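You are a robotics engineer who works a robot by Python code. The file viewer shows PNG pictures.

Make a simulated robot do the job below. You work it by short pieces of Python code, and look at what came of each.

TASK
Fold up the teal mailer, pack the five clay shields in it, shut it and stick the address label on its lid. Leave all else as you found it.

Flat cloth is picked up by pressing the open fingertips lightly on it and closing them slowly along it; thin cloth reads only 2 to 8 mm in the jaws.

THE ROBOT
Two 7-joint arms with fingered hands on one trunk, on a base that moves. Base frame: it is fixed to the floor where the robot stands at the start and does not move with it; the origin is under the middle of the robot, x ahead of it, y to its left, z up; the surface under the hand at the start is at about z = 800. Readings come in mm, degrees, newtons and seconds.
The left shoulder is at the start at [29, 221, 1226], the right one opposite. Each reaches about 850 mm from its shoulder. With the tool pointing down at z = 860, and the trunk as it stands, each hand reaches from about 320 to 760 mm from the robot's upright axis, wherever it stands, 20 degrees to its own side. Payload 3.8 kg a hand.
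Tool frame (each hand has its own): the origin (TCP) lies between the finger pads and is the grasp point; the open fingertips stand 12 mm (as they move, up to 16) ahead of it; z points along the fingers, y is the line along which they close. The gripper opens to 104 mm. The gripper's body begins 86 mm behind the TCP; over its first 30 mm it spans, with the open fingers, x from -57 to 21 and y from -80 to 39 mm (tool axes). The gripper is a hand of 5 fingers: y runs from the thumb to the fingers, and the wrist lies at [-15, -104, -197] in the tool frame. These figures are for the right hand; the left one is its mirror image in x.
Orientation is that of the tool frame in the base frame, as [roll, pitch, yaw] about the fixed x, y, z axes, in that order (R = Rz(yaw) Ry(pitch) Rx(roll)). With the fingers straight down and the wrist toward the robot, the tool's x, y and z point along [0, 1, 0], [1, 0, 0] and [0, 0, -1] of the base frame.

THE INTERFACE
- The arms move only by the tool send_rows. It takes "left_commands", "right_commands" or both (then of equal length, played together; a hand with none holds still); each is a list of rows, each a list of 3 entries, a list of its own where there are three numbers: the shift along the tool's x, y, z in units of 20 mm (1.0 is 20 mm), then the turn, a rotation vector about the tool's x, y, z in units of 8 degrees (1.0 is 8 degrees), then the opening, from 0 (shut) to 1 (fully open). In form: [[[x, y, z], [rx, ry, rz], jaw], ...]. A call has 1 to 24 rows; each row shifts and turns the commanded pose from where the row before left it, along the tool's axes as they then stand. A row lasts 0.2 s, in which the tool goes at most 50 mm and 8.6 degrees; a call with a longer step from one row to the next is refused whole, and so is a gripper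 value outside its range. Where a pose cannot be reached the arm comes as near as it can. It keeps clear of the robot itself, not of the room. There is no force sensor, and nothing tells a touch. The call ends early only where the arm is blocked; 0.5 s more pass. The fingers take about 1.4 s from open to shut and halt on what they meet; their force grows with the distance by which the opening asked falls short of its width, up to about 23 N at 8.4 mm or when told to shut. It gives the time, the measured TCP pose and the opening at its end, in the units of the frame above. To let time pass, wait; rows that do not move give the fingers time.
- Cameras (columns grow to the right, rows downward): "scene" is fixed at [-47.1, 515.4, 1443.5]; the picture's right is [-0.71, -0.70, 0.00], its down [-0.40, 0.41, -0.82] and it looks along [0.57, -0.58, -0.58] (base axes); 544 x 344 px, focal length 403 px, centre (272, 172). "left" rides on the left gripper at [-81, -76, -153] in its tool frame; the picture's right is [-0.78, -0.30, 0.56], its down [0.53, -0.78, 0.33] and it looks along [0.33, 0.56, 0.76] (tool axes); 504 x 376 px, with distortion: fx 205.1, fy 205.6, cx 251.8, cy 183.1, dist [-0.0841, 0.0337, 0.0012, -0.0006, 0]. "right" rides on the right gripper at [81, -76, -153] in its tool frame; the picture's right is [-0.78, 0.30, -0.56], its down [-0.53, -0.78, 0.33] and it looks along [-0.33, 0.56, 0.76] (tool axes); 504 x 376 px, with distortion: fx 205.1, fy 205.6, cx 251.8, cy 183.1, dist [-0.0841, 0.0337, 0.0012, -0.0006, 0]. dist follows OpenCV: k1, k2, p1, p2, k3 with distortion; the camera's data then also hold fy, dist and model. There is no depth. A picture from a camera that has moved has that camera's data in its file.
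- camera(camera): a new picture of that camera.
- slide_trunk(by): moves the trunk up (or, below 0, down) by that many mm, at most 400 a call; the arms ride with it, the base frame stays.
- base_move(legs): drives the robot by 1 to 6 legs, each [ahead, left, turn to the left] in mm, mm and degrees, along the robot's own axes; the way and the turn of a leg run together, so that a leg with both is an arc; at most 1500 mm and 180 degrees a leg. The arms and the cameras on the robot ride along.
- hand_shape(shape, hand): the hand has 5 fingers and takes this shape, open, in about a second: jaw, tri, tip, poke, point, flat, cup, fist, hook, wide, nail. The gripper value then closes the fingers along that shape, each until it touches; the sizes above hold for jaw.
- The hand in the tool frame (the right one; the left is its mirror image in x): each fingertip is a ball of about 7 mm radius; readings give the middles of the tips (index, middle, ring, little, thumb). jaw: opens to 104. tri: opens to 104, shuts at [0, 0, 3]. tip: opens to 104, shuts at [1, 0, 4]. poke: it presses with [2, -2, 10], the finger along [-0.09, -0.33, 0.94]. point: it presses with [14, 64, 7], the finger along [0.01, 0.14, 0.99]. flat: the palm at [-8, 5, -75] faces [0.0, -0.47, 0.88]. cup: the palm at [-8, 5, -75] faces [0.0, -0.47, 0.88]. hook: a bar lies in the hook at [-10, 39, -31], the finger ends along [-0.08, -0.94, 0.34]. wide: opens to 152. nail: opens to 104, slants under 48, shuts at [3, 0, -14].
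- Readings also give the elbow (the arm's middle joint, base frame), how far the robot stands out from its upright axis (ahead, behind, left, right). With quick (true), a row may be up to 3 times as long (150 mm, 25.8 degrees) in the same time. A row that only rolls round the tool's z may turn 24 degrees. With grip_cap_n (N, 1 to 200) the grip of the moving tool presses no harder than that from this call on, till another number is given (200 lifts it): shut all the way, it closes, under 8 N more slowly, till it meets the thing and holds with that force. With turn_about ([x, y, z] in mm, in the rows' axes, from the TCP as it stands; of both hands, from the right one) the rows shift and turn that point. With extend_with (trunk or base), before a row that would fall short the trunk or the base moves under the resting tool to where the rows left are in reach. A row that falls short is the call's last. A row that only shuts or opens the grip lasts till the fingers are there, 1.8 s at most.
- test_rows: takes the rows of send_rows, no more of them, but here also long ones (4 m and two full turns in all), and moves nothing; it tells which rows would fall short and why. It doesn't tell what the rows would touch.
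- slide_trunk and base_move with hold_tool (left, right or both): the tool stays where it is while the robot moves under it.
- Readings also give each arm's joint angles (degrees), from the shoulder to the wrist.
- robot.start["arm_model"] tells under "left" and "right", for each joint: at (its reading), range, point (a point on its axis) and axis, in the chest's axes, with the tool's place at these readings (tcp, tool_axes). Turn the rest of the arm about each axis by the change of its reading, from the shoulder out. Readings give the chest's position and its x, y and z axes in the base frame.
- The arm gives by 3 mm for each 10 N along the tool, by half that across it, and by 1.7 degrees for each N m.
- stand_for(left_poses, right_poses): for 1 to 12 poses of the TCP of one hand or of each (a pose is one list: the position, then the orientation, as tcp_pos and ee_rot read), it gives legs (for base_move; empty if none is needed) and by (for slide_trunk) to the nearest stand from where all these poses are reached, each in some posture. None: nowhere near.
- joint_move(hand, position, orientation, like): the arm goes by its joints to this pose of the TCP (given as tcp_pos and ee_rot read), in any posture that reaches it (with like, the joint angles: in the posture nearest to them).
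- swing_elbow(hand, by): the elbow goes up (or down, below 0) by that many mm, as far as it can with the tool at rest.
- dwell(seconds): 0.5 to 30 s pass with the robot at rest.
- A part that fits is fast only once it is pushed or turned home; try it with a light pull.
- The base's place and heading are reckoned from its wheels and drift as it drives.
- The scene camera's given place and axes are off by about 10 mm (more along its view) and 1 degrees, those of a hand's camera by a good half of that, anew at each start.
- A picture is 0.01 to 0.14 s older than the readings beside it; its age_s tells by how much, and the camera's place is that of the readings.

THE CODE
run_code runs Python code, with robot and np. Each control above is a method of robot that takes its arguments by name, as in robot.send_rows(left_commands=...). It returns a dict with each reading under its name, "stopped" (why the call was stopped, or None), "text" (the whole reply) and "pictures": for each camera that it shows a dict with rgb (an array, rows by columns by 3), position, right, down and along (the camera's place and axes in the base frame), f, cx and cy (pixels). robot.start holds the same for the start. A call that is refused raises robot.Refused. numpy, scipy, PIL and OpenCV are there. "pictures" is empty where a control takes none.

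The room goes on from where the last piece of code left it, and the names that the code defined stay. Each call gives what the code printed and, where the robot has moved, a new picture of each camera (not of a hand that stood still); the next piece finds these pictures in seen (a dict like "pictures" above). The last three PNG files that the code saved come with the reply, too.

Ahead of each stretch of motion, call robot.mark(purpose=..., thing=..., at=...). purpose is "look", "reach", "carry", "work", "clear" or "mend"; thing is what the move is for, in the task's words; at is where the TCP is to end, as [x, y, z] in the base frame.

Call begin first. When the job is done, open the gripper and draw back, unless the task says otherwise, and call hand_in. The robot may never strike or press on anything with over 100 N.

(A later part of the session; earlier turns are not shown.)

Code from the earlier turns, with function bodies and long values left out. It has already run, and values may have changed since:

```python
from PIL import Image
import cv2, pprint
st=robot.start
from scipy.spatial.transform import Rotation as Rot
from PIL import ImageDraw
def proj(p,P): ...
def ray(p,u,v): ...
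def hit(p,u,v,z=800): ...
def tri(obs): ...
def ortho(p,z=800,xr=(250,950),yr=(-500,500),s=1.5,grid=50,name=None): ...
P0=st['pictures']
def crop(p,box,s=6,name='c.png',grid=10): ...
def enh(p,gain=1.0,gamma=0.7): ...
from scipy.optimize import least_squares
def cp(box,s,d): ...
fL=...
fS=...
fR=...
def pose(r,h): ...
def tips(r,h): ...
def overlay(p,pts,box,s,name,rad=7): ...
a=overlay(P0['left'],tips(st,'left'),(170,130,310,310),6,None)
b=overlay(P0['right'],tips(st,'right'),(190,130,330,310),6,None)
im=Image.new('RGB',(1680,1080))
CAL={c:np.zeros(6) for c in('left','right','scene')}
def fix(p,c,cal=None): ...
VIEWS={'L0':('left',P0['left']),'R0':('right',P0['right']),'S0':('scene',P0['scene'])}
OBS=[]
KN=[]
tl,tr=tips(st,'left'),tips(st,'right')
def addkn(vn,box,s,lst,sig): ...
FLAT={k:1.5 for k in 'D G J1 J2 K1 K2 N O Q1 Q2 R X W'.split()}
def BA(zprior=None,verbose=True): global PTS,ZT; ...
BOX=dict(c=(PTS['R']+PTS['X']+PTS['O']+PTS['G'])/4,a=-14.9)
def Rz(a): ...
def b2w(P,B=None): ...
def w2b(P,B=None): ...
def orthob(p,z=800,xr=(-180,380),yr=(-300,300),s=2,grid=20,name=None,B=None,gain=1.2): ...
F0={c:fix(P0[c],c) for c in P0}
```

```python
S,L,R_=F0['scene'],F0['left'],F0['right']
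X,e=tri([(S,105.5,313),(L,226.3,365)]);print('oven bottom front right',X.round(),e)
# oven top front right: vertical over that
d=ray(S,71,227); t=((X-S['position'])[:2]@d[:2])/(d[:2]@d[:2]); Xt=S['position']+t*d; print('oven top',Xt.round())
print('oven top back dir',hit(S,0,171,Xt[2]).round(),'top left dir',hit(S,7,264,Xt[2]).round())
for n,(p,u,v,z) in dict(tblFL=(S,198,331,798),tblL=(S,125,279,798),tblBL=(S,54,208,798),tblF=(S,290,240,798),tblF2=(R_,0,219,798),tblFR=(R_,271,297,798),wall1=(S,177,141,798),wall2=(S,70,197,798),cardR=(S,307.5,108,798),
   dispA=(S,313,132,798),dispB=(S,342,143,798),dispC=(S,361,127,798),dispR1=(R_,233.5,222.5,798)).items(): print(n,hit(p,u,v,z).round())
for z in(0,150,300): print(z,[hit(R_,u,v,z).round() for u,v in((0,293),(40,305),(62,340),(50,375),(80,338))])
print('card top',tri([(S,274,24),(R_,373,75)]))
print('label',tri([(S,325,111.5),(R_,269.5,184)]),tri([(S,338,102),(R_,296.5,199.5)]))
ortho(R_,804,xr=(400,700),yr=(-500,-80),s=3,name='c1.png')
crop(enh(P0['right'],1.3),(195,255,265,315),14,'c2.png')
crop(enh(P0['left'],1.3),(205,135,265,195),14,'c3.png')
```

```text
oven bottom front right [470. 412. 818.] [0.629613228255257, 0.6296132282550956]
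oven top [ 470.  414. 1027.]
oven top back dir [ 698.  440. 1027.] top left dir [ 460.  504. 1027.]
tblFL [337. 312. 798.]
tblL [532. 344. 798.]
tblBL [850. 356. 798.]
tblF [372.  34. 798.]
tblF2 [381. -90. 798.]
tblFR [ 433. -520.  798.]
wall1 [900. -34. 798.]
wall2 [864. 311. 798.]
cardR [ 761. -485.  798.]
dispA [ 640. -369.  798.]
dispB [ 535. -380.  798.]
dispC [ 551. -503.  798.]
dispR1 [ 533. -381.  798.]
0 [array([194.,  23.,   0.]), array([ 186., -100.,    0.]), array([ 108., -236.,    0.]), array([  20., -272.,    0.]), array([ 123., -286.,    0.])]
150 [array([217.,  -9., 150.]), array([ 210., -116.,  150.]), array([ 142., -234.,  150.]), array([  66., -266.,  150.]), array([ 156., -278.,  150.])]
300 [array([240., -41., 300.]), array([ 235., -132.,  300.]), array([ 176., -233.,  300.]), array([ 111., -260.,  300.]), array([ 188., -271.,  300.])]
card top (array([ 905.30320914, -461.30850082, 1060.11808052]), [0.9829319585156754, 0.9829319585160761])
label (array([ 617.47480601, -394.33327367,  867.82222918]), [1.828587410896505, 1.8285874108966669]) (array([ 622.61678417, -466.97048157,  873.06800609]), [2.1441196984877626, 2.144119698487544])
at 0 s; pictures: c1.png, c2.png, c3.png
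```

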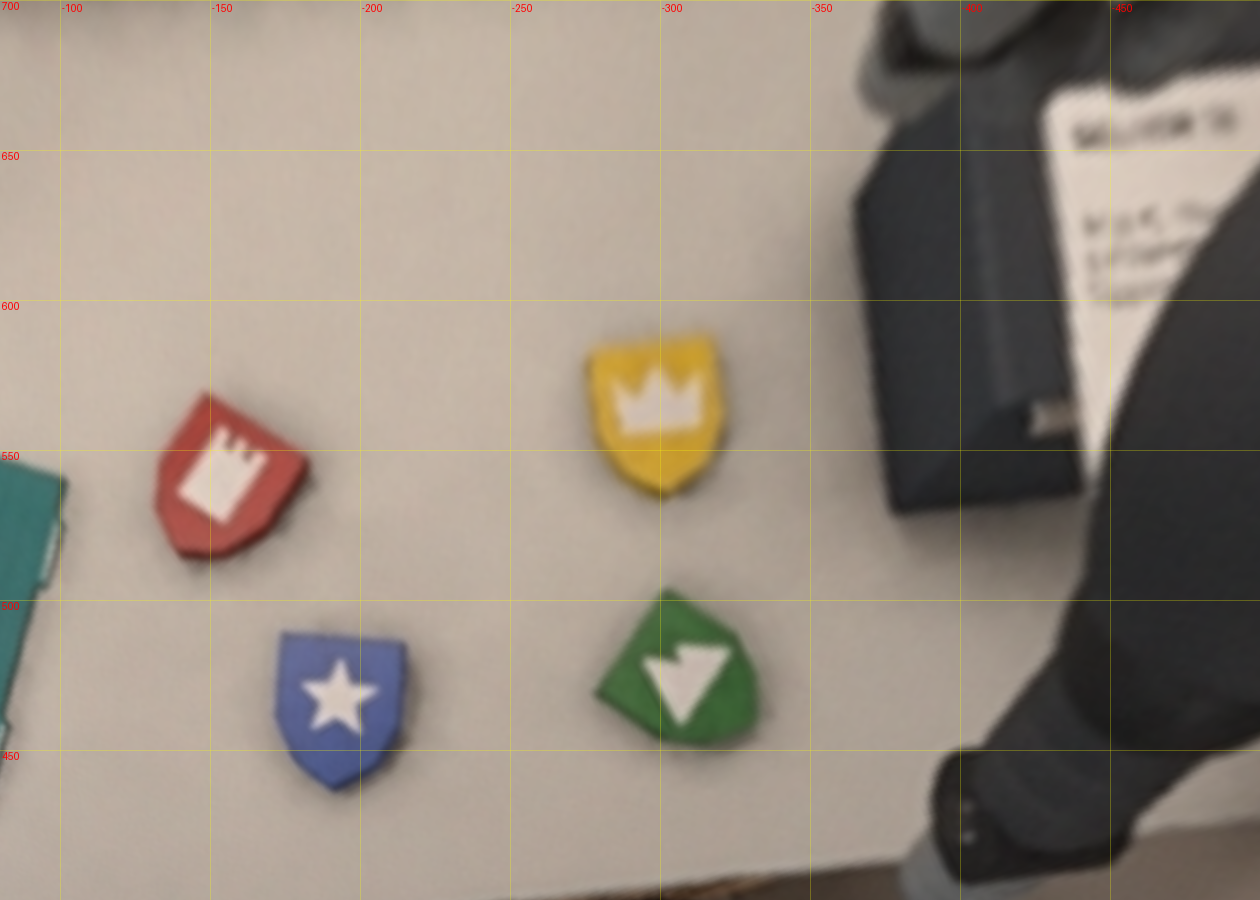

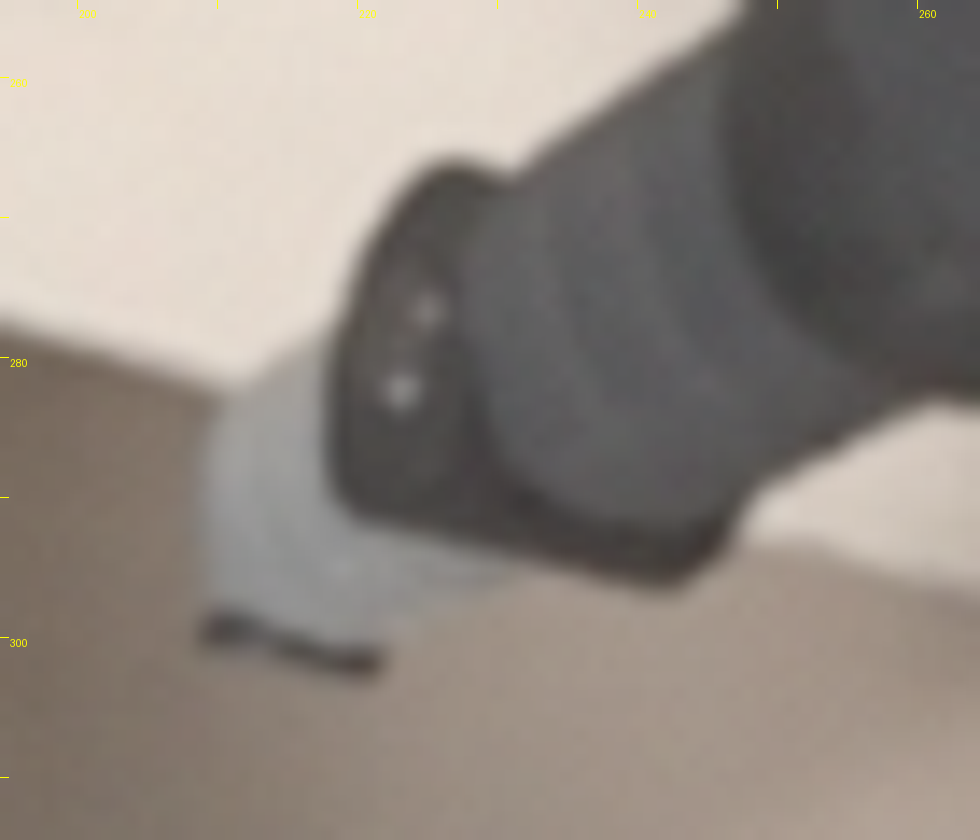

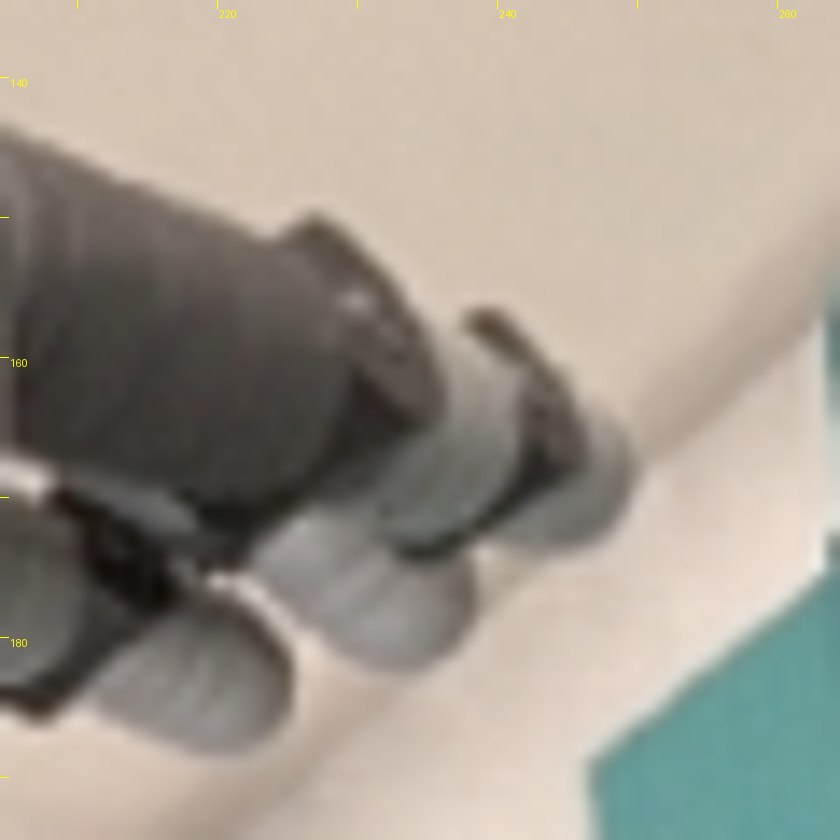

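```python
pR,RR=pose(st,'right')
def toolhit(p,u,v,pt,Rt,x=0):
    d=Rt.T@ray(p,u,v); o=Rt.T@(p['position']-pt); return o+d*(x-o[0])/d[0]
for n,(u,v,x) in dict(iMCP=(352,61,10),iPIP=(344.5,74,8),iDIP=(341,83,7),itip=(339.3,89,6),tb=(372,61,0),tM=(377,78,0),tI=(379,93,0),tt=(380.5,101.5,0),tnail=(383.2,103.5,0),back=(377,46,0)).items(): print('S',n,toolhit(S,u,v,pR,RR,x).round())
for n,(u,v,x) in dict(iMCP=(308,152,10),iPIP=(274,161,8),iDIP=(260,166,7),tb=(322,218,0),tM=(268,262,0),tI=(232,282,0),tnail1=(209,299.3,5),tnail2=(221.5,302,-5)).items(): print('R',n,toolhit(R_,u,v,pR,RR,x).round())
crop(enh(P0['scene'],1.4),(325,0,445,115),10,'c1.png'); crop(enh(P0['scene'],1.4),(135,0,255,120),10,'c2.png')
AM=st['arm_model']
def chest(r): return np.array(r['chest position'],float),np.array(r['chest axes'],float).T
def fk(h,q,ch):
    m=AM[h]; R=np.eye(3);t=np.zeros(3); pts=[];axs=[]
    for i in range(7):
        a=np.array(m['axis'][i]);a/=np.linalg.norm(a);p=np.array(m['point'][i])
        pts.append(R@p+t);axs.append(R@a)
        Ri=Rot.from_rotvec(a*np.radians(q[i]-m['at'][i])).as_matrix()
        t=R@(p-Ri@p)+t;R=R@Ri
    c,C=ch
    return C@(R@np.array(m['tcp'])+t)+c, C@R@np.array(m['tool_axes']).T, np.array(pts)@C.T+c, np.array(axs)@C.T
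for h in('left','right'):
    p,R,pts,ax=fk(h,st[h+'_joint angles'],chest(st)); print(h,p.round(1),R.round(3).tolist(),pts.round())
print(robot.test_rows(left_commands=[[[0,0,5],[0,0,0],1]]))
```

```text
S iMCP [ 10.  29. -78.]
S iPIP [  8.  47. -39.]
S iDIP [  7.  55. -13.]
S itip [ 6. 59.  5.]
S tb [  0. -19. -88.]
S tM [ -0. -39. -52.]
S tI [  0. -51. -17.]
S tt [  0. -58.   2.]
S tnail [ -0. -66.   5.]
S back [   0.  -26. -124.]
R iMCP [ 10.  29. -77.]
R iPIP [  8.  47. -32.]
R iDIP [ 7. 56. -6.]
R tb [  0. -18. -86.]
R tM [  0. -39. -50.]
R tI [  0. -52. -15.]
R tnail1 [  5. -67.  -1.]
R tnail2 [ -5. -66.  -1.]
left [ 600.1  116.3 1060.2] [[0.0, 1.0, 0.0], [1.0, -0.0, 0.001], [0.001, 0.0, -1.0]] [[  28.  152. 1225.]
 [  28.  221. 1225.]
 [  95.  244. 1174.]
 [ 270.  283. 1071.]
 [ 358.  240. 1119.]
 [ 496.  131. 1257.]
 [ 529.  131. 1214.]]
right [ 445.  -297.5 1015.6] [[0.0, 1.0, -0.001], [1.0, -0.0, 0.0], [0.0, -0.001, -1.0]] [[  28. -152. 1225.]
 [  28. -221. 1225.]
 [  38. -302. 1258.]
 [  89. -489. 1329.]
 [ 183. -447. 1296.]
 [ 341. -312. 1213.]
 [ 374. -312. 1169.]]
{'stopped': None, 'text': 'every row is in reach\nleft fingertips at the last pose, as now bent (base frame): [[659.0, 110.0, 957.0], [660.0, 127.0, 956.0], [661.0, 144.0, 960.0], [658.0, 159.0, 979.0], [542.0, 116.0, 958.0]]', 'every row is in reach': '', 'left fingertips at the last pose, as now bent (base frame)': [[659.0, 110.0, 957.0], [660.0, 127.0, 956.0], [661.0, 144.0, 960.0], [658.0, 159.0, 979.0], [542.0, 116.0, 958.0]], 'pictures': {}}
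at 0 s; pictures: scene, c1.png, c2.png
```

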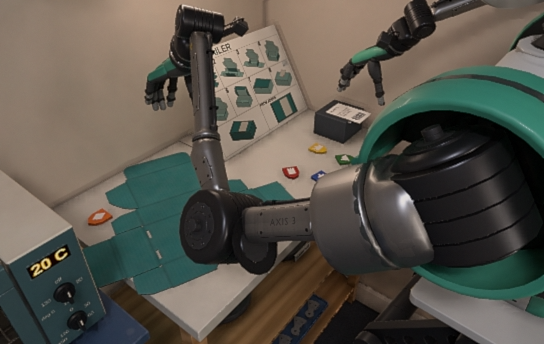

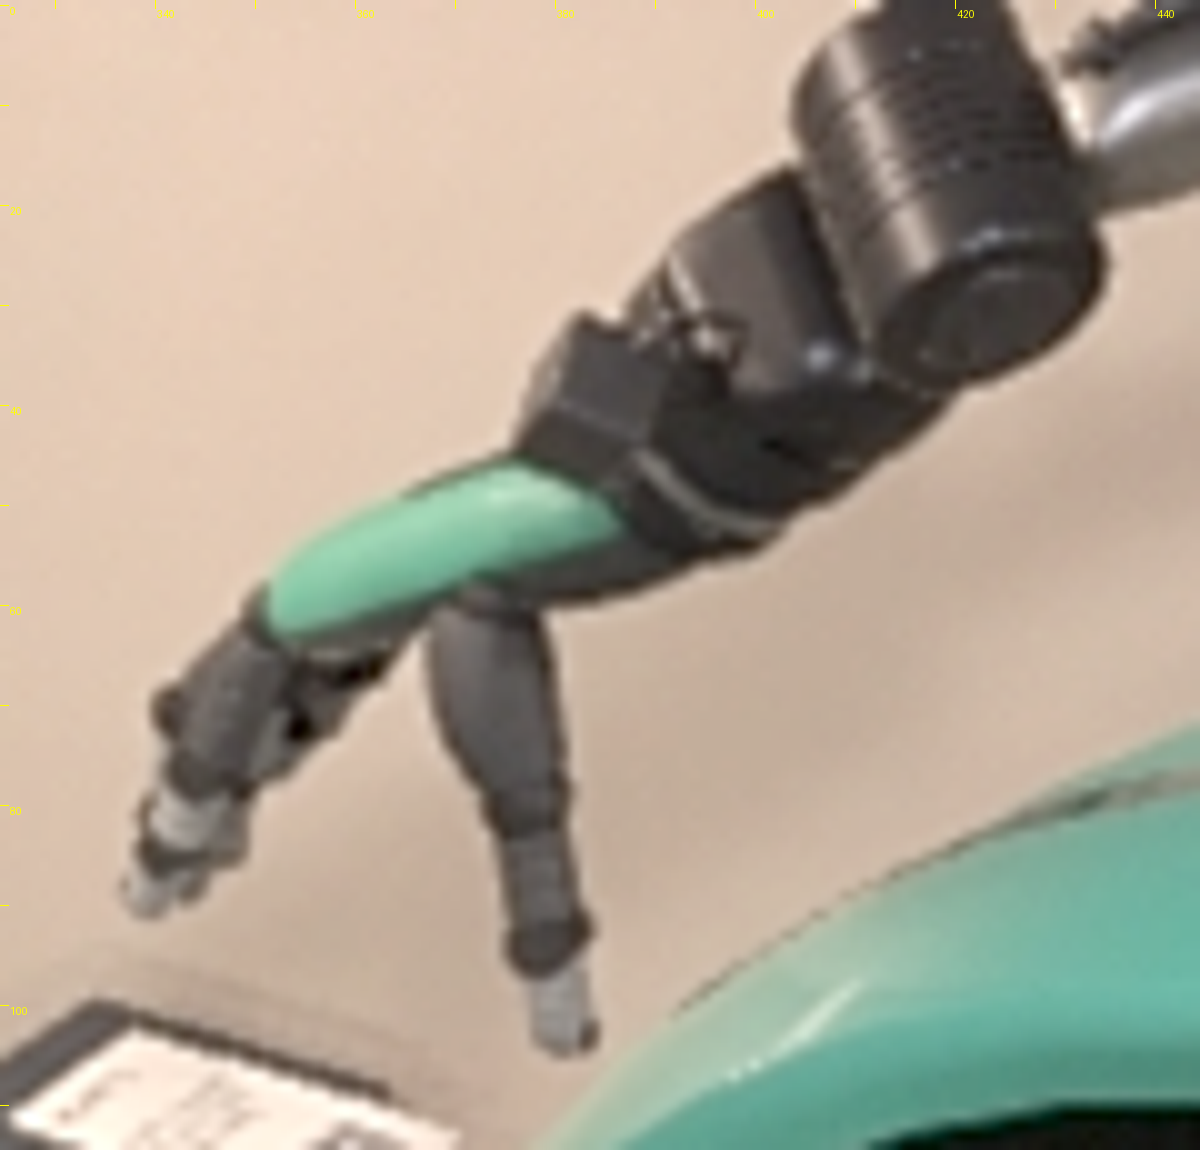

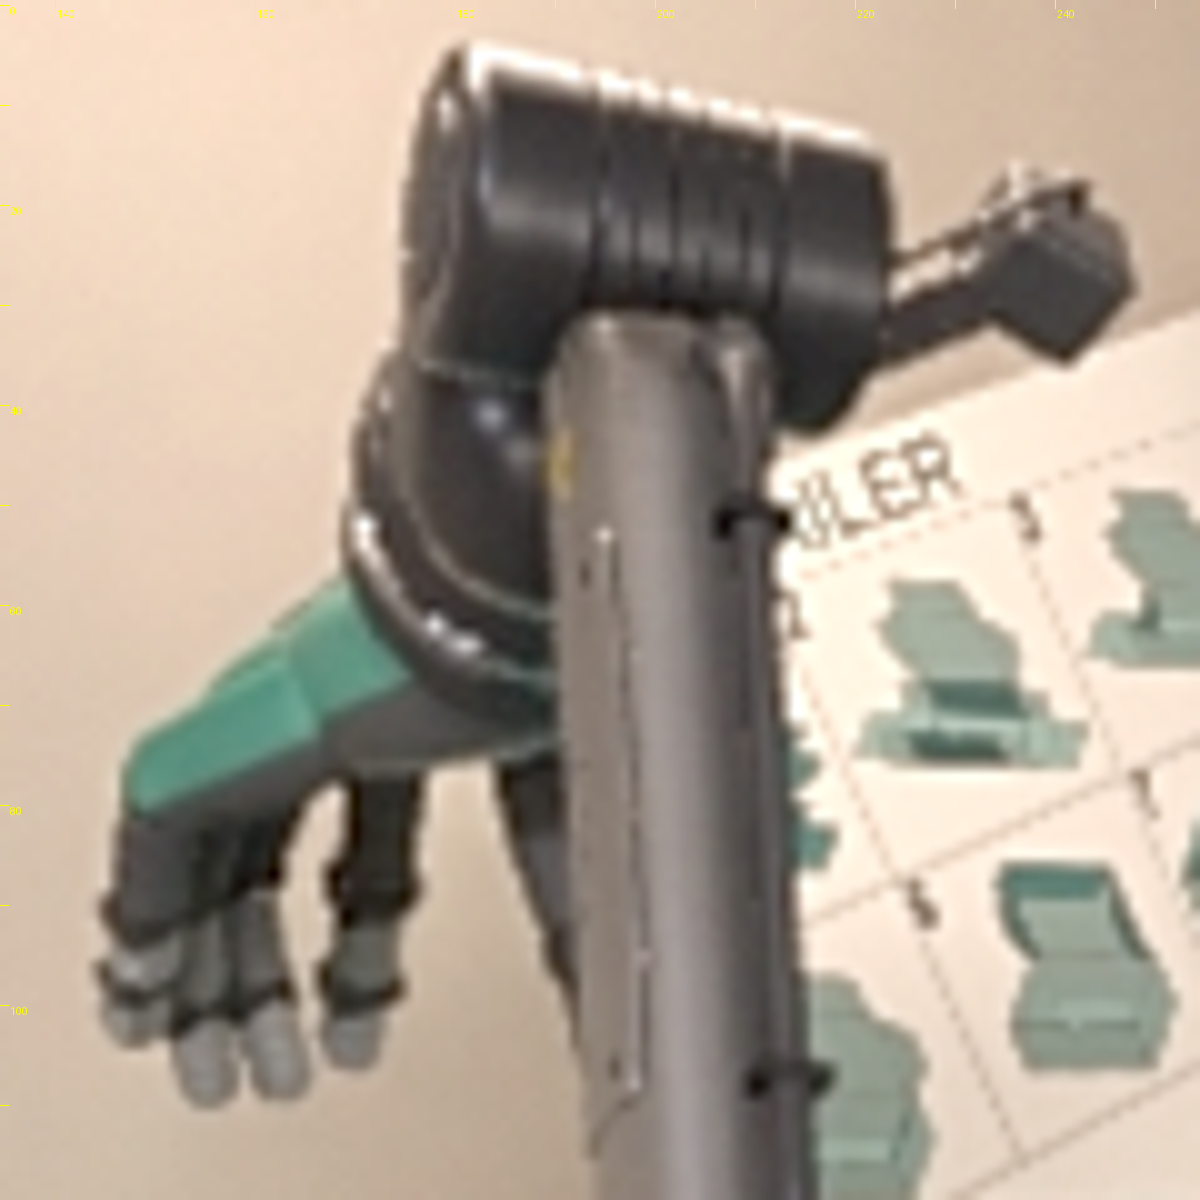

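```python
from scipy.spatial.transform import Slerp
from scipy.interpolate import PchipInterpolator
R0=np.array([[0,1,0],[1,0,0],[0,0,-1.]]).T
def Rx(a): return Rot.from_euler('x',a,degrees=True).as_matrix()
def Ry(a): return Rot.from_euler('y',a,degrees=True).as_matrix()
def ori(psi,phi=0,rho=0): return Rz(psi)@Rx(rho)@Ry(-phi)@R0
def orib(psi,phi=0,rho=0): return ori(psi+BOX['a'],phi,rho)
def mir(h,t): 
    t=np.array(t,float)
    if h=='left': t[...,0]*=-1
    return t
def ik(h,p,R,q0,ch,it=60,elb=None):
    q=np.array(q0,float); lo,hi=np.array(AM[h]['range']).T
    for _ in range(it):
        pp,RR,pts,ax=fk(h,q,ch)
        e=np.concatenate([p-pp,200*Rot.from_matrix(R@RR.T).as_rotvec()])
        if np.linalg.norm(e)<.05: break
        J=np.vstack([np.cross(ax,pp-pts).T,200*ax.T])
        w=np.ones(7)
        for k in range(3):
            Jw=J*w; dq=w*(Jw.T@np.linalg.solve(Jw@Jw.T+100*np.eye(6),e*min(1,60/np.linalg.norm(e))))
            bad=((q+np.degrees(dq)>hi)|(q+np.degrees(dq)<lo))&(w>0)
            if not bad.any(): break
            w[bad]=0
        q=np.clip(q+np.degrees(dq),lo,hi)
    return q,np.linalg.norm(e),pts
LAST=st
CMD={h:list(pose(st,h))+[1.0] for h in('left','right')}
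CMD['left'][1]=ori(0);CMD['right'][1]=ori(0)
def ang(Ra,Rb): return np.degrees(Rot.from_matrix(Ra.T@Rb).magnitude())
def dense(start,wps,pt=(0,0,0),n=40,smooth=True):
    # wps: (point position, R, jaw); pt: tool point that follows the positions
    pt=np.array(pt,float)
    P=[start[0]+start[1]@pt]+[np.array(w[0],float) for w in wps]; Rs=[start[1]]+[w[1] for w in wps]; G=[start[2]]+[w[2] for w in wps]
    d=[0]
    for i in range(1,len(P)): d.append(d[-1]+max(np.linalg.norm(P[i]-P[i-1]),4*ang(Rs[i-1],Rs[i]),60*abs(G[i]-G[i-1]),1e-3))
    t=np.linspace(0,d[-1],n*len(wps)+1)
    Pp=PchipInterpolator(d,np.array(P))(t) if smooth else np.stack([np.interp(t,d,np.array(P)[:,k]) for k in range(3)],1)
    Rr=Slerp(d,Rot.from_matrix(np.array(Rs)))(t).as_matrix(); g=np.interp(t,d,G)
    return [(Pp[i]-Rr[i]@pt,Rr[i],g[i]) for i in range(len(t))]
def resample(D,v=35,w=7,n=None,ease=True,gv=0.14):
    c=[0]
    for a,b in zip(D[:-1],D[1:]): c.append(c[-1]+max(np.linalg.norm(b[0]-a[0])/v,ang(a[1],b[1])/w,abs(b[2]-a[2])/gv,1e-9))
    c=np.array(c); N=n or max(1,int(np.ceil(c[-1]+(1.0 if ease else 0))))
    wts=np.ones(N)
    if ease and N>2: wts[0]=wts[-1]=.5
    s=np.cumsum(wts)/wts.sum()*c[-1]
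    s=np.minimum(s,c[-1])
    P=np.stack([np.interp(s,c,[d[0][k] for d in D]) for k in range(3)],1)
    Rr=Slerp(c,Rot.from_matrix(np.array([d[1] for d in D])))(s).as_matrix(); g=np.interp(s,c,[d[2] for d in D])
    return [(P[i],Rr[i],g[i]) for i in range(N)]
def plan(h,wps,pt=(0,0,0),v=35,w=7,n=None,start=None,smooth=True,ease=True):
    return resample(dense(start or CMD[h],wps,pt,smooth=smooth),v,w,n,ease)
def torows(start,seq):
    rows=[];p,R=start[0],start[1]
    for P,RR,g in seq:
        rows.append([(R.T@(P-p)/20).tolist(),(np.degrees(Rot.from_matrix(R.T@RR).as_rotvec())/8).tolist(),float(np.clip(g,0,1))]);p,R=P,RR
    return rows
def simik(h,seq,q0=None,ch=None,every=1,show=True):
    q=np.array(LAST[h+'_joint angles'] if q0 is None else q0); ch=ch or chest(LAST)
    for i,(p,R,g) in enumerate(seq):
        q,e,pts=ik(h,p,R,q,ch)
        if show and (i%every==0 or i==len(seq)-1 or e>1): print(i,p.round(),'q',q.round(),'e%.1f'%e,'elb',pts[3].round(),'wr',pts[5].round())
    return q
def test(left=None,right=None):
    kw={}
    N=max(len(s) for s in(left,right) if s)
    for h,s in(('left',left),('right',right)):
        if s:
            s=list(s)+[s[-1]]*(N-len(s))
            if N>24: s=[s[i] for i in np.linspace(0,N-1,24).round().astype(int)]
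            kw[h+'_commands']=torows(CMD[h],s)
    t=robot.test_rows(**kw)['text']; print(t); return t
np.set_printoptions(suppress=True,linewidth=200)
B1=dict(c=np.array([472,146,0.]),a=-14.9)
print('left far edge')
sq=plan('left',[(b2w((300,30,870),B1),ori(-15),.4),(b2w((305,30,800),B1),ori(-15),.4),(b2w((240,30,980),B1),ori(-15),.4),(b2w((67,30,1040),B1),ori(-15),.4),(b2w((-60,30,1010),B1),ori(-15,20),.4),(b2w((-160,0,900),B1),ori(-40,20),.4),(b2w((-120,-20,800),B1),ori(-40,20),.4)])
simik('left',sq,every=3); test(left=sq)
print('right hold')
sq=plan('right',[(b2w((0,-98,840)),ori(75),1),(b2w((0,-98,807)),ori(75),1),(b2w((0,-98,807),B1),ori(75),1)],pt=(-11,105,-19))
simik('right',sq,every=3); test(right=sq)
```

```text
left far edge
0 [ 616.  115. 1052.] q [ 57.  14. -30.  87.  21. -94.  28.] e0.0 elb [ 274.  279. 1075.] wr [ 512.  132. 1249.]
3 [701. 106. 992.] q [ 66.   7. -32.  54.  23. -73.  16.] e0.0 elb [ 298.  239. 1110.] wr [ 599.  132. 1189.]
5 [745. 101. 938.] q [ 83.  -7. -34.   5.  33. -46.  -1.] e6.2 elb [ 315.  189. 1169.] wr [ 638.  134. 1134.]
6 [760.  99. 907.] q [ 72.  -0. -37.  23.  32. -46.   3.] e23.4 elb [ 309.  201. 1140.] wr [ 630.  139. 1100.]
7 [769.  98. 873.] q [ 69.  -0. -37.  23.  32. -41.  -0.] e37.0 elb [ 303.  203. 1125.] wr [ 622.  143. 1066.]
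8 [772.  97. 839.] q [ 66.  -0. -36.  23.  31. -37.   0.] e47.6 elb [ 297.  203. 1109.] wr [ 612.  143. 1033.]
9 [774.  97. 804.] q [ 63.  -0. -36.  23.  29. -32.   1.] e59.0 elb [ 291.  203. 1095.] wr [ 601.  143. 1002.]
10 [767.  98. 830.] q [ 65.  -0. -36.  23.  30. -36.   0.] e46.0 elb [ 296.  203. 1106.] wr [ 610.  144. 1025.]
11 [759. 101. 864.] q [ 68.  -0. -35.  23.  31. -41.  -1.] e30.9 elb [ 302.  203. 1120.] wr [ 620.  145. 1058.]
12 [749. 103. 897.] q [ 71.  -0. -35.  23.  33. -47.  -2.] e17.0 elb [ 307.  204. 1136.] wr [ 629.  146. 1092.]
13 [738. 106. 930.] q [ 80.  -4. -33.  11.  36. -48.  -7.] e1.3 elb [ 316.  187. 1179.] wr [ 639.  148. 1127.]
14 [724. 110. 962.] q [ 85.  -4. -32.   8.  36. -53.  -9.] e11.8 elb [ 319.  183. 1203.] wr [ 644.  150. 1162.]
15 [702. 116. 988.] q [ 87.  -4. -31.   8.  36. -59.  -9.] e28.8 elb [ 320.  185. 1218.] wr [ 647.  155. 1193.]
16 [ 674.  123. 1006.] q [ 89.  -4. -22.   8.  29. -66. -10.] e49.6 elb [ 320.  189. 1230.] wr [ 648.  161. 1217.]
17 [ 643.  132. 1019.] q [ 91.  -4. -15.   8.  22. -73. -12.] e71.0 elb [ 320.  193. 1240.] wr [ 649.  167. 1237.]
18 [ 611.  140. 1030.] q [ 92.  -3. -12.   8.  20. -79. -12.] e92.6 elb [ 320.  197. 1247.] wr [ 649.  175. 1252.]
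19 [ 578.  149. 1037.] q [ 93.  -3. -10.   8.  18. -85. -13.] e114.6 elb [ 320.  202. 1252.] wr [ 649.  183. 1262.]
20 [ 544.  158. 1040.] q [ 94.  -2.  -7.   8.  16. -90. -15.] e137.6 elb [ 320.  207. 1254.] wr [ 649.  194. 1266.]
21 [ 511.  168. 1037.] q [ 93.  -0.  -2.   8.  15. -93. -18.] e172.8 elb [ 321.  219. 1251.] wr [ 650.  219. 1260.]
22 [ 479.  179. 1030.] q [ 92.   3.   4.   8.  15. -95. -24.] e206.6 elb [ 321.  238. 1244.] wr [ 650.  256. 1245.]
23 [ 446.  188. 1020.] q [ 89.   7.  12.   8.  15. -96. -33.] e239.4 elb [ 319.  264. 1229.] wr [ 645.  308. 1214.]
24 [ 414.  190. 1007.] q [ 83.  13.  25.   8.  19. -98. -48.] e266.2 elb [ 310.  299. 1200.] wr [ 626.  379. 1153.]
25 [385. 190. 989.] q [  75.   18.   38.    8.   21. -103.  -65.] e273.7 elb [ 294.  326. 1160.] wr [ 593.  433. 1070.]
26 [358. 190. 967.] q [  66.   20.   52.    8.   22. -107.  -80.] e275.8 elb [ 271.  344. 1116.] wr [544. 469. 980.]
27 [334. 189. 941.] q [  56.   21.   65.    8.   22. -110.  -95.] e270.7 elb [ 244.  352. 1076.] wr [487. 484. 897.]
28 [319. 188. 910.] q [  49.   21.   75.    8.   18. -112. -106.] e255.5 elb [ 221.  352. 1047.] wr [438. 482. 837.]
29 [319. 184. 876.] q [  45.   20.   83.    8.   14. -109. -113.] e237.6 elb [ 205.  346. 1027.] wr [406. 469. 797.]
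30 [327. 174. 843.] q [  42.   17.   91.    8.    9. -105. -118.] e221.3 elb [ 195.  336. 1013.] wr [386. 447. 769.]
31 [342. 163. 814.] q [  41.   15.   97.    8.    4.  -99. -121.] e203.5 elb [ 191.  325. 1004.] wr [379. 423. 753.]
32 [351. 158. 800.] q [  41.   14.  102.    8.   -1.  -96. -123.] e194.1 elb [ 191.  319. 1002.] wr [380. 411. 748.]
left hand would fall short: row 5, 6, 7, 8, 9, 10, 18, 19, 20, 21, 22 (row 5: the arm is stretched; short by 39.0 mm and 2.0 degrees; another posture of the arm reaches the last pose; with extend_with the robot looks for a place from which the rows are in reach)
left fingertips at the last pose, as now bent (base frame): [[389.0, 117.0, 818.0], [401.0, 129.0, 817.0], [412.0, 142.0, 821.0], [414.0, 160.0, 838.0], [309.0, 192.0, 779.0]]
right hold
0 [ 445. -280. 1015.] q [-16. 115.  10. 129.  67. -43.  61.] e0.0 elb [  98. -484. 1335.] wr [ 341. -300. 1213.]
3 [ 437. -178. 1000.] q [-32. 127.  25. 130.  63. -35.  67.] e0.0 elb [ 161. -445. 1361.] wr [ 342. -225. 1197.]
6 [441. -89. 954.] q [-49. 142.  34. 122.  58. -23.  64.] e0.0 elb [ 234. -388. 1353.] wr [ 368. -165. 1151.]
9 [461. -43. 883.] q [-61. 147.  37. 110.  76.  -9.  28.] e25.3 elb [ 269. -366. 1311.] wr [ 404. -160. 1092.]
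10 [471. -38. 857.] q [-61. 147.  34. 109. 105.  -4.  -8.] e50.9 elb [ 269. -367. 1310.] wr [ 407. -175. 1081.]
11 [482. -38. 830.] q [-61. 147.  31. 108. 162.  -4. -72.] e76.1 elb [ 269. -368. 1309.] wr [ 410. -187. 1073.]
12 [486. -39. 798.] q [-61. 147.  30. 109. 162.  -3. -74.] e101.2 elb [ 268. -369. 1308.] wr [ 404. -193. 1065.]
13 [461. -42. 788.] q [-61. 147.  28. 112. 162.  -1. -75.] e97.6 elb [ 268. -369. 1308.] wr [ 388. -193. 1057.]
14 [426. -45. 788.] q [-61. 147.  26. 114.  83.   3.   3.] e83.9 elb [ 268. -370. 1307.] wr [ 370. -198. 1046.]
15 [409. -47. 788.] q [-61. 147.  25. 116. 102.   3. -16.] e78.0 elb [ 268. -370. 1307.] wr [ 360. -197. 1043.]
right hand would fall short: row 10, 11, 12, 13 (row 10: joint 1, 2 at its end (1 is at the shoulder); short by 11.0 mm and 2.0 degrees; another posture of the arm reaches the last pose; with extend_with the robot looks for a place from which the rows are in reach)
right fingertips at the last pose, as now bent (base frame): [[417.0, 11.0, 786.0], [434.0, 7.0, 785.0], [450.0, 3.0, 789.0], [464.0, -3.0, 808.0], [393.0, -104.0, 787.0]]
at 0 s; pictures: scene
```

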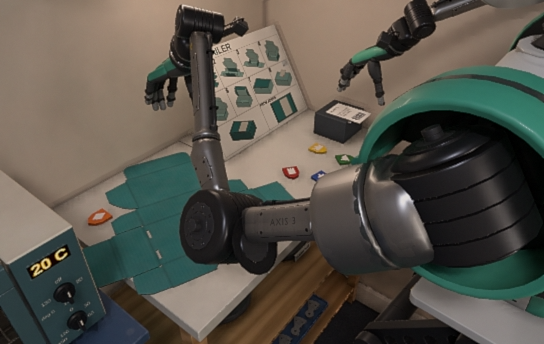

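```python
def p6(p,R): return [float(x) for x in p]+[float(x) for x in Rot.from_matrix(R).as_euler('xyz',degrees=True)]
def sf(l=None,r=None):
    kw={}
    if l: kw['left_poses']=[p6(*x) for x in l]
    if r: kw['right_poses']=[p6(*x) for x in r]
    print(robot.stand_for(**kw)['text'])
Rf=ori(75); hold=(b2w((0,-98,807),B1)-Rf@np.array([-11,105,-19]),Rf); hold0=(b2w((0,-98,807))-Rf@np.array([-11,105,-19]),Rf)
for x in(680,720,750,780,820,860): print(x,end=' '); sf([((x,100,800),ori(-15))])
sf([(b2w((305,30,800),B1),ori(-15)),(b2w((-120,-20,800),B1),ori(-40,20))],[hold,hold0])
sf([(b2w((0,60,810)),ori(-50)),(b2w((0,60,810),B1),ori(-50))],[(b2w((210,-140,805),B1),ori(75,20)),(b2w((67,-120,940),B1),ori(75,20))])
for x in(720,750,780,820):
    test(left=[(np.array([x,100,800.]),ori(-15),1)])
```

```text
680 legs: []
by: -200.0
720 legs: [[75.0, 0.0, 0.0]]
by: -200.0
750 legs: [[75.0, 0.0, 0.0]]
by: -200.0
780 legs: [[75.0, -75.0, 0.0]]
by: -200.0
820 legs: [[75.0, 0.0, 0.0], [0.0, 0.0, -15.0]]
by: -200.0
860 legs: [[75.0, 0.0, 0.0], [0.0, 0.0, -30.0]]
by: -200.0
legs: [[75.0, -75.0, 0.0], [0.0, 0.0, -30.0]]
by: -100.0
legs: [[75.0, 0.0, 0.0]]
by: -100.0
left hand would fall short: row 1 (row 1: the arm is stretched; short by 26.0 mm and 1.0 degrees; the last pose is in reach with the trunk moved by -150.0 mm; with extend_with the robot looks for a place from which the rows are in reach)
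left fingertips at the last pose, as now bent (base frame): [[774.0, 79.0, 797.0], [780.0, 95.0, 796.0], [785.0, 111.0, 800.0], [786.0, 126.0, 819.0], [663.0, 115.0, 799.0]]
left hand would fall short: row 1 (row 1: the arm is stretched; short by 61.0 mm and 3.0 degrees; the last pose is in reach with the trunk moved by -200.0 mm; with extend_with the robot looks for a place from which the rows are in reach)
left fingertips at the last pose, as now bent (base frame): [[804.0, 79.0, 797.0], [810.0, 95.0, 796.0], [815.0, 111.0, 800.0], [816.0, 126.0, 819.0], [693.0, 115.0, 798.0]]
left hand would fall short: row 1 (row 1: the arm is stretched; short by 94.0 mm and 4.0 degrees; the last pose is in reach with the trunk moved by -250.0 mm; with extend_with the robot looks for a place from which the rows are in reach)
left fingertips at the last pose, as now bent (base frame): [[834.0, 79.0, 797.0], [840.0, 95.0, 796.0], [845.0, 111.0, 800.0], [846.0, 126.0, 819.0], [723.0, 115.0, 798.0]]
left hand would fall short: row 1 (row 1: the arm is stretched; short by 135.0 mm and 6.0 degrees; the last pose is in reach with the trunk moved by -250.0 mm; with extend_with the robot looks for a place from which the rows are in reach)
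left fingertips at the last pose, as now bent (base frame): [[874.0, 79.0, 797.0], [880.0, 95.0, 796.0], [885.0, 111.0, 800.0], [886.0, 126.0, 819.0], [763.0, 115.0, 798.0]]
at 0 s; pictures: scene
```

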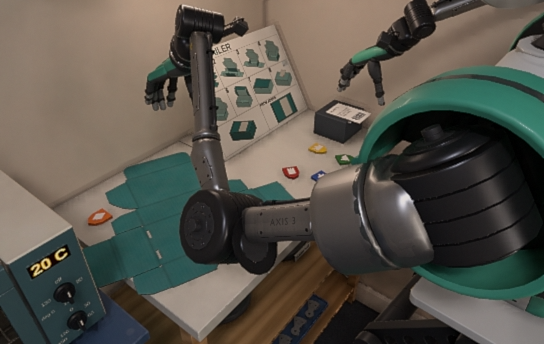

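```python
HIST=[]
def report(r,hands=('left','right')):
    global LAST
    LAST=r; HIST.append(r)
    if r.get('stopped'): print('STOPPED:',r['stopped'])
    for h in hands:
        p,R=pose(r,h); e=np.degrees(Rot.from_matrix(R@CMD[h][1].T).as_rotvec())
        print(h,'t',r['t'],'tcp',p,'err',(p-CMD[h][0]).round(1),'rot',e.round(1),'gap',r[h+'_finger_gap'],'q',np.round(r[h+'_joint angles']),'elb',np.round(r[h+'_elbow']))
def resync(h):
    p,R=pose(LAST,h); CMD[h][0]=p; CMD[h][1]=R
def go(left=None,right=None,**kw):
    seqs={h:list(s) for h,s in(('left',left),('right',right)) if s}
    N=max(len(s) for s in seqs.values())
    for h in seqs: seqs[h]+=[seqs[h][-1]]*(N-len(seqs[h]))
    k=int(np.ceil(N/24)); step=int(np.ceil(N/k))
    for i in range(0,N,step):
        a={h+'_commands':torows(CMD[h],s[i:i+step]) for h,s in seqs.items()}
        r=robot.send_rows(**a,**kw)
        for h,s in seqs.items(): CMD[h]=list(s[i:i+step][-1])
        if r.get('stopped'): print(r['text'][:600]); break
    report(r)
    known=('t:','left_','right_','trunk','robot x','stands','chest')
    ex=[l for l in r['text'].split('\n') if not l.startswith(known)]
    if ex: print(ex)
    return r
def mark(purpose,thing,at): robot.mark(purpose=purpose,thing=thing,at=[float(round(x,1)) for x in at])
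def snap(*cs):
    out={c:robot.camera(camera=c)['pictures'][c] for c in (cs or('left','right','scene'))}
    return out
B1=dict(c=np.array([467,132,0.]),a=-14.9)
MID=np.array([-10.7,58.7,4.3])
Rh=orib(30,-5)
mark('reach','teal mailer',b2w((-5,-30,807))-Rh@MID)
r=robot.slide_trunk(by=-100); print(r['text']); LAST=r; resync('left'); resync('right')
sR=plan('right',[(b2w((-15,-45,850)),Rh,1),(b2w((-5,-30,807)),Rh,1),(b2w((-5,-30,807),B1),Rh,1)],pt=MID)
sL=plan('left',[(b2w((225,122,850),B1),orib(5),1),(b2w((225,122,800),B1),orib(5),1)])
test(left=sL,right=sR); simik('right',sR,every=4); simik('left',sL,every=3)
```

```text
t: 1.8
left_tcp_pos: [600.1, 114.4, 960.9]
left_ee_rot: [179.9, 0.2, 90.1]
left_finger_gap: 103.5
left_shape: jaw
left_fingertips: [[-5.7, 57.9, 2.9], [11.3, 58.0, 3.8], [27.5, 59.7, -0.6], [42.9, 57.6, -18.7], [-0.3, -59.2, 1.8]]
left_joint angles: [56.4, 10.2, -22.9, 99.2, 13.5, -103.7, 24.8]
left_elbow: [288.8, 259.5, 937.5]
right_tcp_pos: [445.3, -295.9, 916.7]
right_ee_rot: [180.0, -0.1, 89.9]
right_finger_gap: 103.5
right_shape: jaw
right_fingertips: [[6.5, 57.9, 3.1], [-10.7, 58.7, 4.3], [-28.2, 59.3, -0.2], [-43.9, 57.2, -18.9], [0.3, -59.3, 1.6]]
right_joint angles: [19.1, 97.9, -12.5, 134.5, 64.3, -56.9, 53.5]
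right_elbow: [83.9, -508.1, 1159.4]
trunk travel left (down, up): [-199.0, 257.0]
robot x, y, heading: [-1.1, 2.3, 0.1]
stands out: [677.0, 324.0, 326.0, 583.0]
chest position: [19.5, 0.2, 1125.6]
chest axes: [[0.985, 0.0, -0.1723], [0.0, 1.0, 0.0], [0.1723, 0.0, 0.985]]
every row is in reach
left fingertips at the last pose, as now bent (base frame): [[772.0, 178.0, 796.0], [776.0, 195.0, 795.0], [780.0, 211.0, 799.0], [780.0, 227.0, 818.0], [658.0, 205.0, 797.0]]
right fingertips at the last pose, as now bent (base frame): [[449.0, 119.0, 807.0], [455.0, 103.0, 806.0], [459.0, 87.0, 810.0], [463.0, 72.0, 829.0], [338.0, 83.0, 819.0]]
0 [ 445. -279.  917.] q [ 18.  82.  -7. 135.  58. -71.  49.] e0.0 elb [  94. -509. 1078.] wr [ 341. -295. 1114.]
4 [ 446. -142.  914.] q [ 48.  47. -37. 135.  39. -99.  53.] e0.0 elb [ 208. -422.  966.] wr [ 347. -163. 1114.]
8 [450.  -5. 902.] q [  58.   23.  -55.  122.   29. -106.   57.] e0.0 elb [ 279. -312.  947.] wr [ 358.  -33. 1104.]
12 [467. 114. 849.] q [ 62.   5. -65.  99.  24. -95.  55.] e0.0 elb [ 297. -221.  947.] wr [ 387.   77. 1055.]
16 [396.  99. 816.] q [ 54.  11. -70. 113.  19. -99.  62.] e0.0 elb [ 270. -247.  917.] wr [ 316.   62. 1022.]
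0 [614. 124. 957.] q [  57.   11.  -22.   96.   14. -101.   23.] e0.0 elb [289. 264. 942.] wr [ 509.  140. 1154.]
3 [689. 174. 910.] q [ 61.  13. -20.  75.  20. -84.  10.] e0.0 elb [301. 275. 962.] wr [ 587.  199. 1107.]
6 [716. 192. 817.] q [ 59.  12. -20.  60.  23. -68.   1.] e0.0 elb [295. 273. 954.] wr [ 615.  225. 1014.]
7 [716. 192. 800.] q [ 59.  12. -20.  59.  23. -66.   0.] e0.0 elb [293. 272. 950.] wr [615. 225. 997.]
at 2 s; pictures: scene, right, left
```

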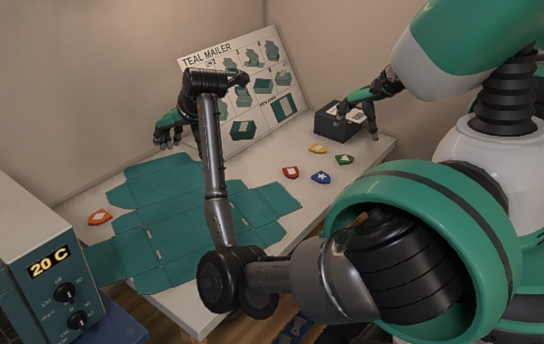

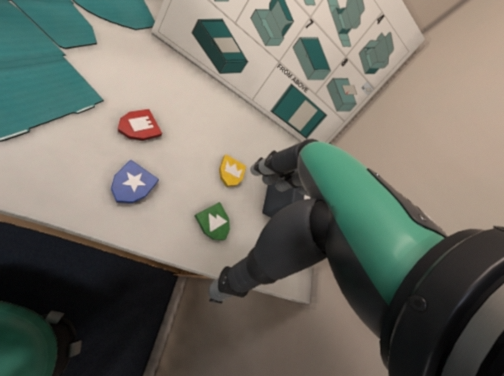

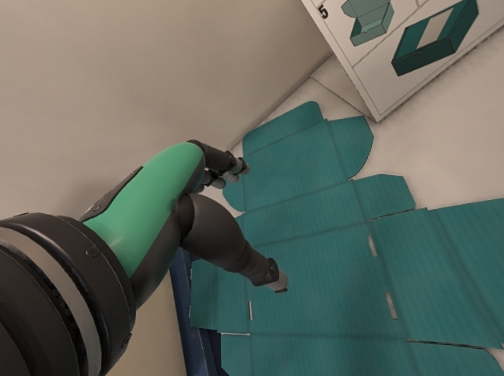

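```python
def patch(p,X,half,res=.5):
    g=np.arange(-half,half+1e-6,res); A,Bq=np.meshgrid(g,g,indexing='ij')
    uv=proj(p,np.stack([X[0]+A,X[1]+Bq,np.full_like(A,X[2])],-1)).astype(np.float32)
    h,w=p['rgb'].shape[:2]
    if np.isnan(uv).any() or uv.min()<0 or uv[...,0].max()>w-1 or uv[...,1].max()>h-1: return None
    return cv2.remap(p['rgb'].astype(np.float32).mean(2),uv[...,0],uv[...,1],cv2.INTER_CUBIC)
def automatch(vn,keys=None,thr=.9,half=11,srch=6):
    c,p=VIEWS[vn]; pn=fix(p,c); n=0
    for k in (keys or list(PTS)):
        best=None
        for v,kk,u,w,s in [o for o in OBS if o[1]==k and o[0]!=vn]:
            pr=fix(VIEWS[v][1],VIEWS[v][0]); X=hit(pr,u,w,PTS[k][2])
            T=patch(pr,X,half); I=patch(pn,PTS[k],half+srch)
            if T is None or I is None: continue
            m=cv2.matchTemplate(I,T,cv2.TM_CCOEFF_NORMED); i,j=np.unravel_index(m.argmax(),m.shape)
            if 0<i<m.shape[0]-1 and 0<j<m.shape[1]-1 and (best is None or m[i,j]>best[0]): best=(m[i,j],PTS[k]+[i*.5-srch,j*.5-srch,0])
        if best and best[0]>thr: OBS.append((vn,k,*proj(pn,best[1]),.5)); n+=1
    print(vn,'matched',n)
P1=dict(seen)
for c,n in(('left','L1'),('right','R1'),('scene','S1')): VIEWS[n]=(c,P1[c]); automatch(n)
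s=BA()
print({k:PTS[k].round(1).tolist() for k in 'R X O G A M L B I T W b1 r1 Y1'.split()})
crop(enh(P1['scene'],1.2),(170,20,400,200),6,'c1.png')
```

```text
L1 matched 15
R1 matched 11
S1 matched 25
Traceback (most recent call last):
  File "code13", line 22, in <module>
    s=BA()
  File "code6", line 27, in BA
    X0.append(tri(o)[0] if len(o)>1 else hit(*o[0],810))
              ~~~^^^
  File "code2", line 26, in tri
    X=np.linalg.solve(A,b)
numpy.linalg.LinAlgError: Singular matrix
at 2 s; pictures: none, as the robot has not moved
```

```python
OBS=[o for o in OBS if o[0]!='S1']
s=BA()
print({k:PTS[k].round(1).tolist() for k in 'R X O G A M L B I T W b1 r1 Y1'.split()})
crop(enh(P1['scene'],1.2),(170,20,400,200),6,'c1.png')
```

```text
cost 37.82867647760745 n 231 z 794.5122445315127 +- 1.8872124739444804
left [-6.45  2.54 -2.1  -0.4   0.81 -0.37]
right [ 4.68  1.41  6.18 -0.35  0.96 -0.7 ]
scene [-4.21  0.65  1.05 -0.64  0.2  -0.73]
{'R': [508.5, 272.1, 795.1], 'X': [453.5, 67.0, 794.5], 'O': [641.4, 237.4, 794.3], 'G': [588.1, 30.9, 793.6], 'A': [778.6, -11.2, 795.6], 'M': [827.6, 177.8, 795.3], 'L': [815.3, 240.9, 795.1], 'B': [734.7, -57.7, 802.3], 'I': [543.0, -104.9, 796.6], 'T': [478.0, 344.0, 796.8], 'W': [711.5, -66.3, 796.9], 'b1': [489.0, -178.4, 802.7], 'r1': [568.9, -152.2, 803.0], 'Y1': [758.3, 276.3, 799.0]}
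at 2 s; pictures: c1.png
```

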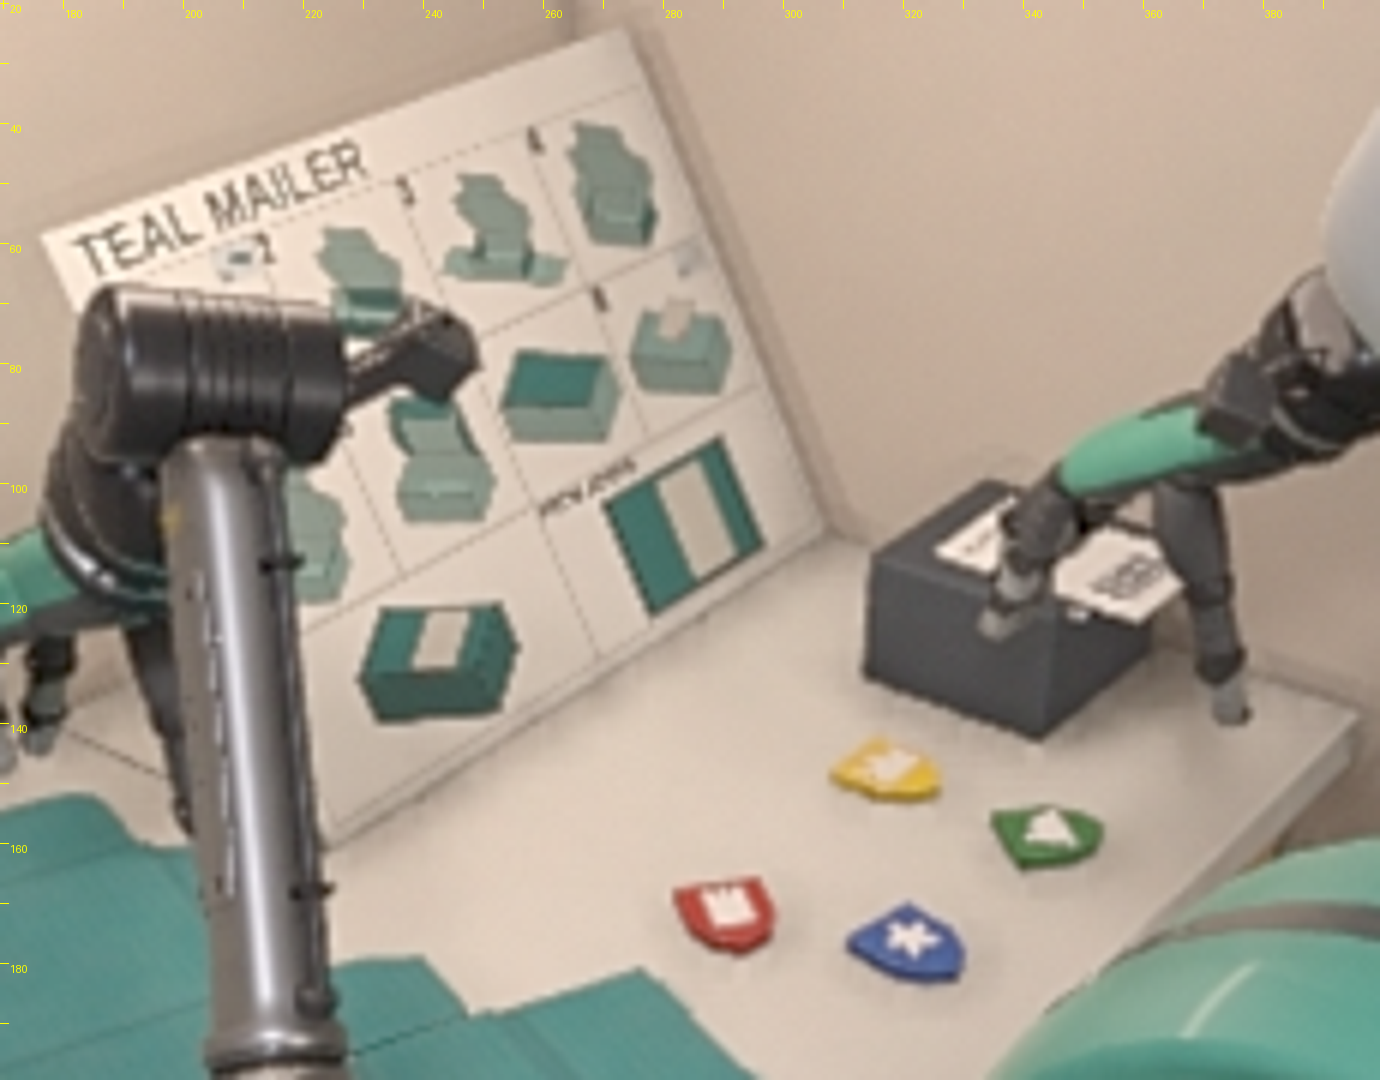

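```python
NU={}
def vfix(n): 
    c,p=VIEWS[n]; return fix(p,c,CAL[c]+NU.get(n,0))
def BA(zprior=None,verbose=True):
    global ZT,PTS
    keys=sorted({o[1] for o in OBS}); keys=[k for k in keys if len({id(VIEWS[o[0]][1]) if VIEWS[o[0]][0]!='scene' else 0 for o in OBS if o[1]==k})>1 or k in FLAT]
    X0=[]
    for k in keys:
        if k in PTS: X0.append(PTS[k]); continue
        o=[(vfix(v),u,w) for v,kk,u,w,s in OBS if kk==k]
        X0.append(hit(*o[0],800) if k in FLAT else tri(o)[0])
    cs=['left','right','scene']; idx={k:i for i,k in enumerate(keys)}
    hv=[n for n in VIEWS if VIEWS[n][0]!='scene']; nb=19+6*len(hv)
    G={}
    for n in VIEWS:
        oo=[o for o in OBS if o[0]==n and o[1] in idx]
        if oo: G[n]=([idx[o[1]] for o in oo],np.array([o[2:4] for o in oo]),np.array([o[4] for o in oo])[:,None])
    def res(x):
        cal={c:x[6*i:6*i+6] for i,c in enumerate(cs)}; z=x[18]; X=x[nb:].reshape(-1,3); nu={n:x[19+6*i:25+6*i] for i,n in enumerate(hv)}
        V={n:fix(p,c,cal[c]+nu.get(n,0)) for n,(c,p) in VIEWS.items()}
        r=[((proj(V[n],X[g[0]])-g[1])/g[2]).ravel() for n,g in G.items()]
        r+=[(proj(fix(VIEWS[v][1],VIEWS[v][0],cal[VIEWS[v][0]]),Xk)-[u,w])/s for v,Xk,u,w,s in KN]
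        r.append(np.array([(X[idx[k],2]-z)/s for k,s in FLAT.items() if k in idx]))
        for c in cs: r.append(cal[c]/(np.array([6,6,10,.6,.6,.6]) if c=='scene' else np.array([3.5,3.5,5,.4,.4,.4])))
        for n in hv: r.append(nu[n]/np.array([1,1,1,.15,.15,.15]))
        if zprior: r.append([(z-zprior[0])/zprior[1]])
        return np.concatenate(r)
    x0=np.concatenate([CAL[c] for c in cs]+[[ZT]]+[NU.get(n,np.zeros(6)) for n in hv]+[np.ravel(X0)])
    s=least_squares(res,x0,loss='soft_l1',f_scale=2,max_nfev=30)
    for i,c in enumerate(cs): CAL[c]=s.x[6*i:6*i+6]
    for i,n in enumerate(hv): NU[n]=s.x[19+6*i:25+6*i]
    ZT=s.x[18]; PTS={k:s.x[nb+3*i:nb+3+3*i] for k,i in idx.items()}
    cov=np.linalg.inv(s.jac.T@s.jac)
    if verbose:
        print('cost %.1f n %d z %.1f +- %.1f'%(s.cost,len(s.fun),ZT,cov[18,18]**.5))
        for c in cs: print(c,CAL[c].round(2))
        print({n:NU[n].round(2).tolist() for n in hv})
    return s
s=BA()
BOX['c']=(PTS['R']+PTS['X']+PTS['O']+PTS['G'])/4*[1,1,0]; print(BOX)
print({k:PTS[k].round(1).tolist() for k in 'R X O G A M L B I T W b1 r1 Y1'.split()})
```

```text
cost 22.3 n 255 z 797.8 +- 2.2
left [-2.07  4.33 -3.98 -0.03 -0.17 -0.06]
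right [ 7.01  1.39  7.48 -0.22  0.13 -0.26]
scene [-3.42  2.27  1.87 -0.55  0.05 -0.31]
{'L0': [0.58, 0.18, -0.17, -0.0, 0.07, -0.0], 'R0': [0.42, 0.16, 0.41, -0.05, 0.06, -0.03], 'L1': [-0.76, -0.3, -0.04, 0.03, -0.12, -0.02], 'R1': [-0.26, 0.11, -0.44, 0.0, -0.05, -0.0]}
{'c': array([548.92890803, 153.68451184,   0.        ]), 'a': -14.9}
{'R': [510.0, 273.8, 797.9], 'X': [455.2, 68.9, 797.8], 'O': [642.4, 238.9, 797.5], 'G': [588.1, 33.2, 797.4], 'A': [778.1, -9.2, 798.7], 'M': [828.4, 179.0, 799.1], 'L': [816.2, 242.1, 799.3], 'B': [734.1, -55.4, 804.7], 'I': [543.5, -101.7, 797.4], 'T': [479.6, 345.6, 799.3], 'W': [710.9, -63.7, 799.3], 'b1': [489.4, -175.7, 802.8], 'r1': [569.1, -149.5, 803.9], 'Y1': [759.4, 277.6, 803.0]}
at 2 s; pictures: none, as the robot has not moved
```

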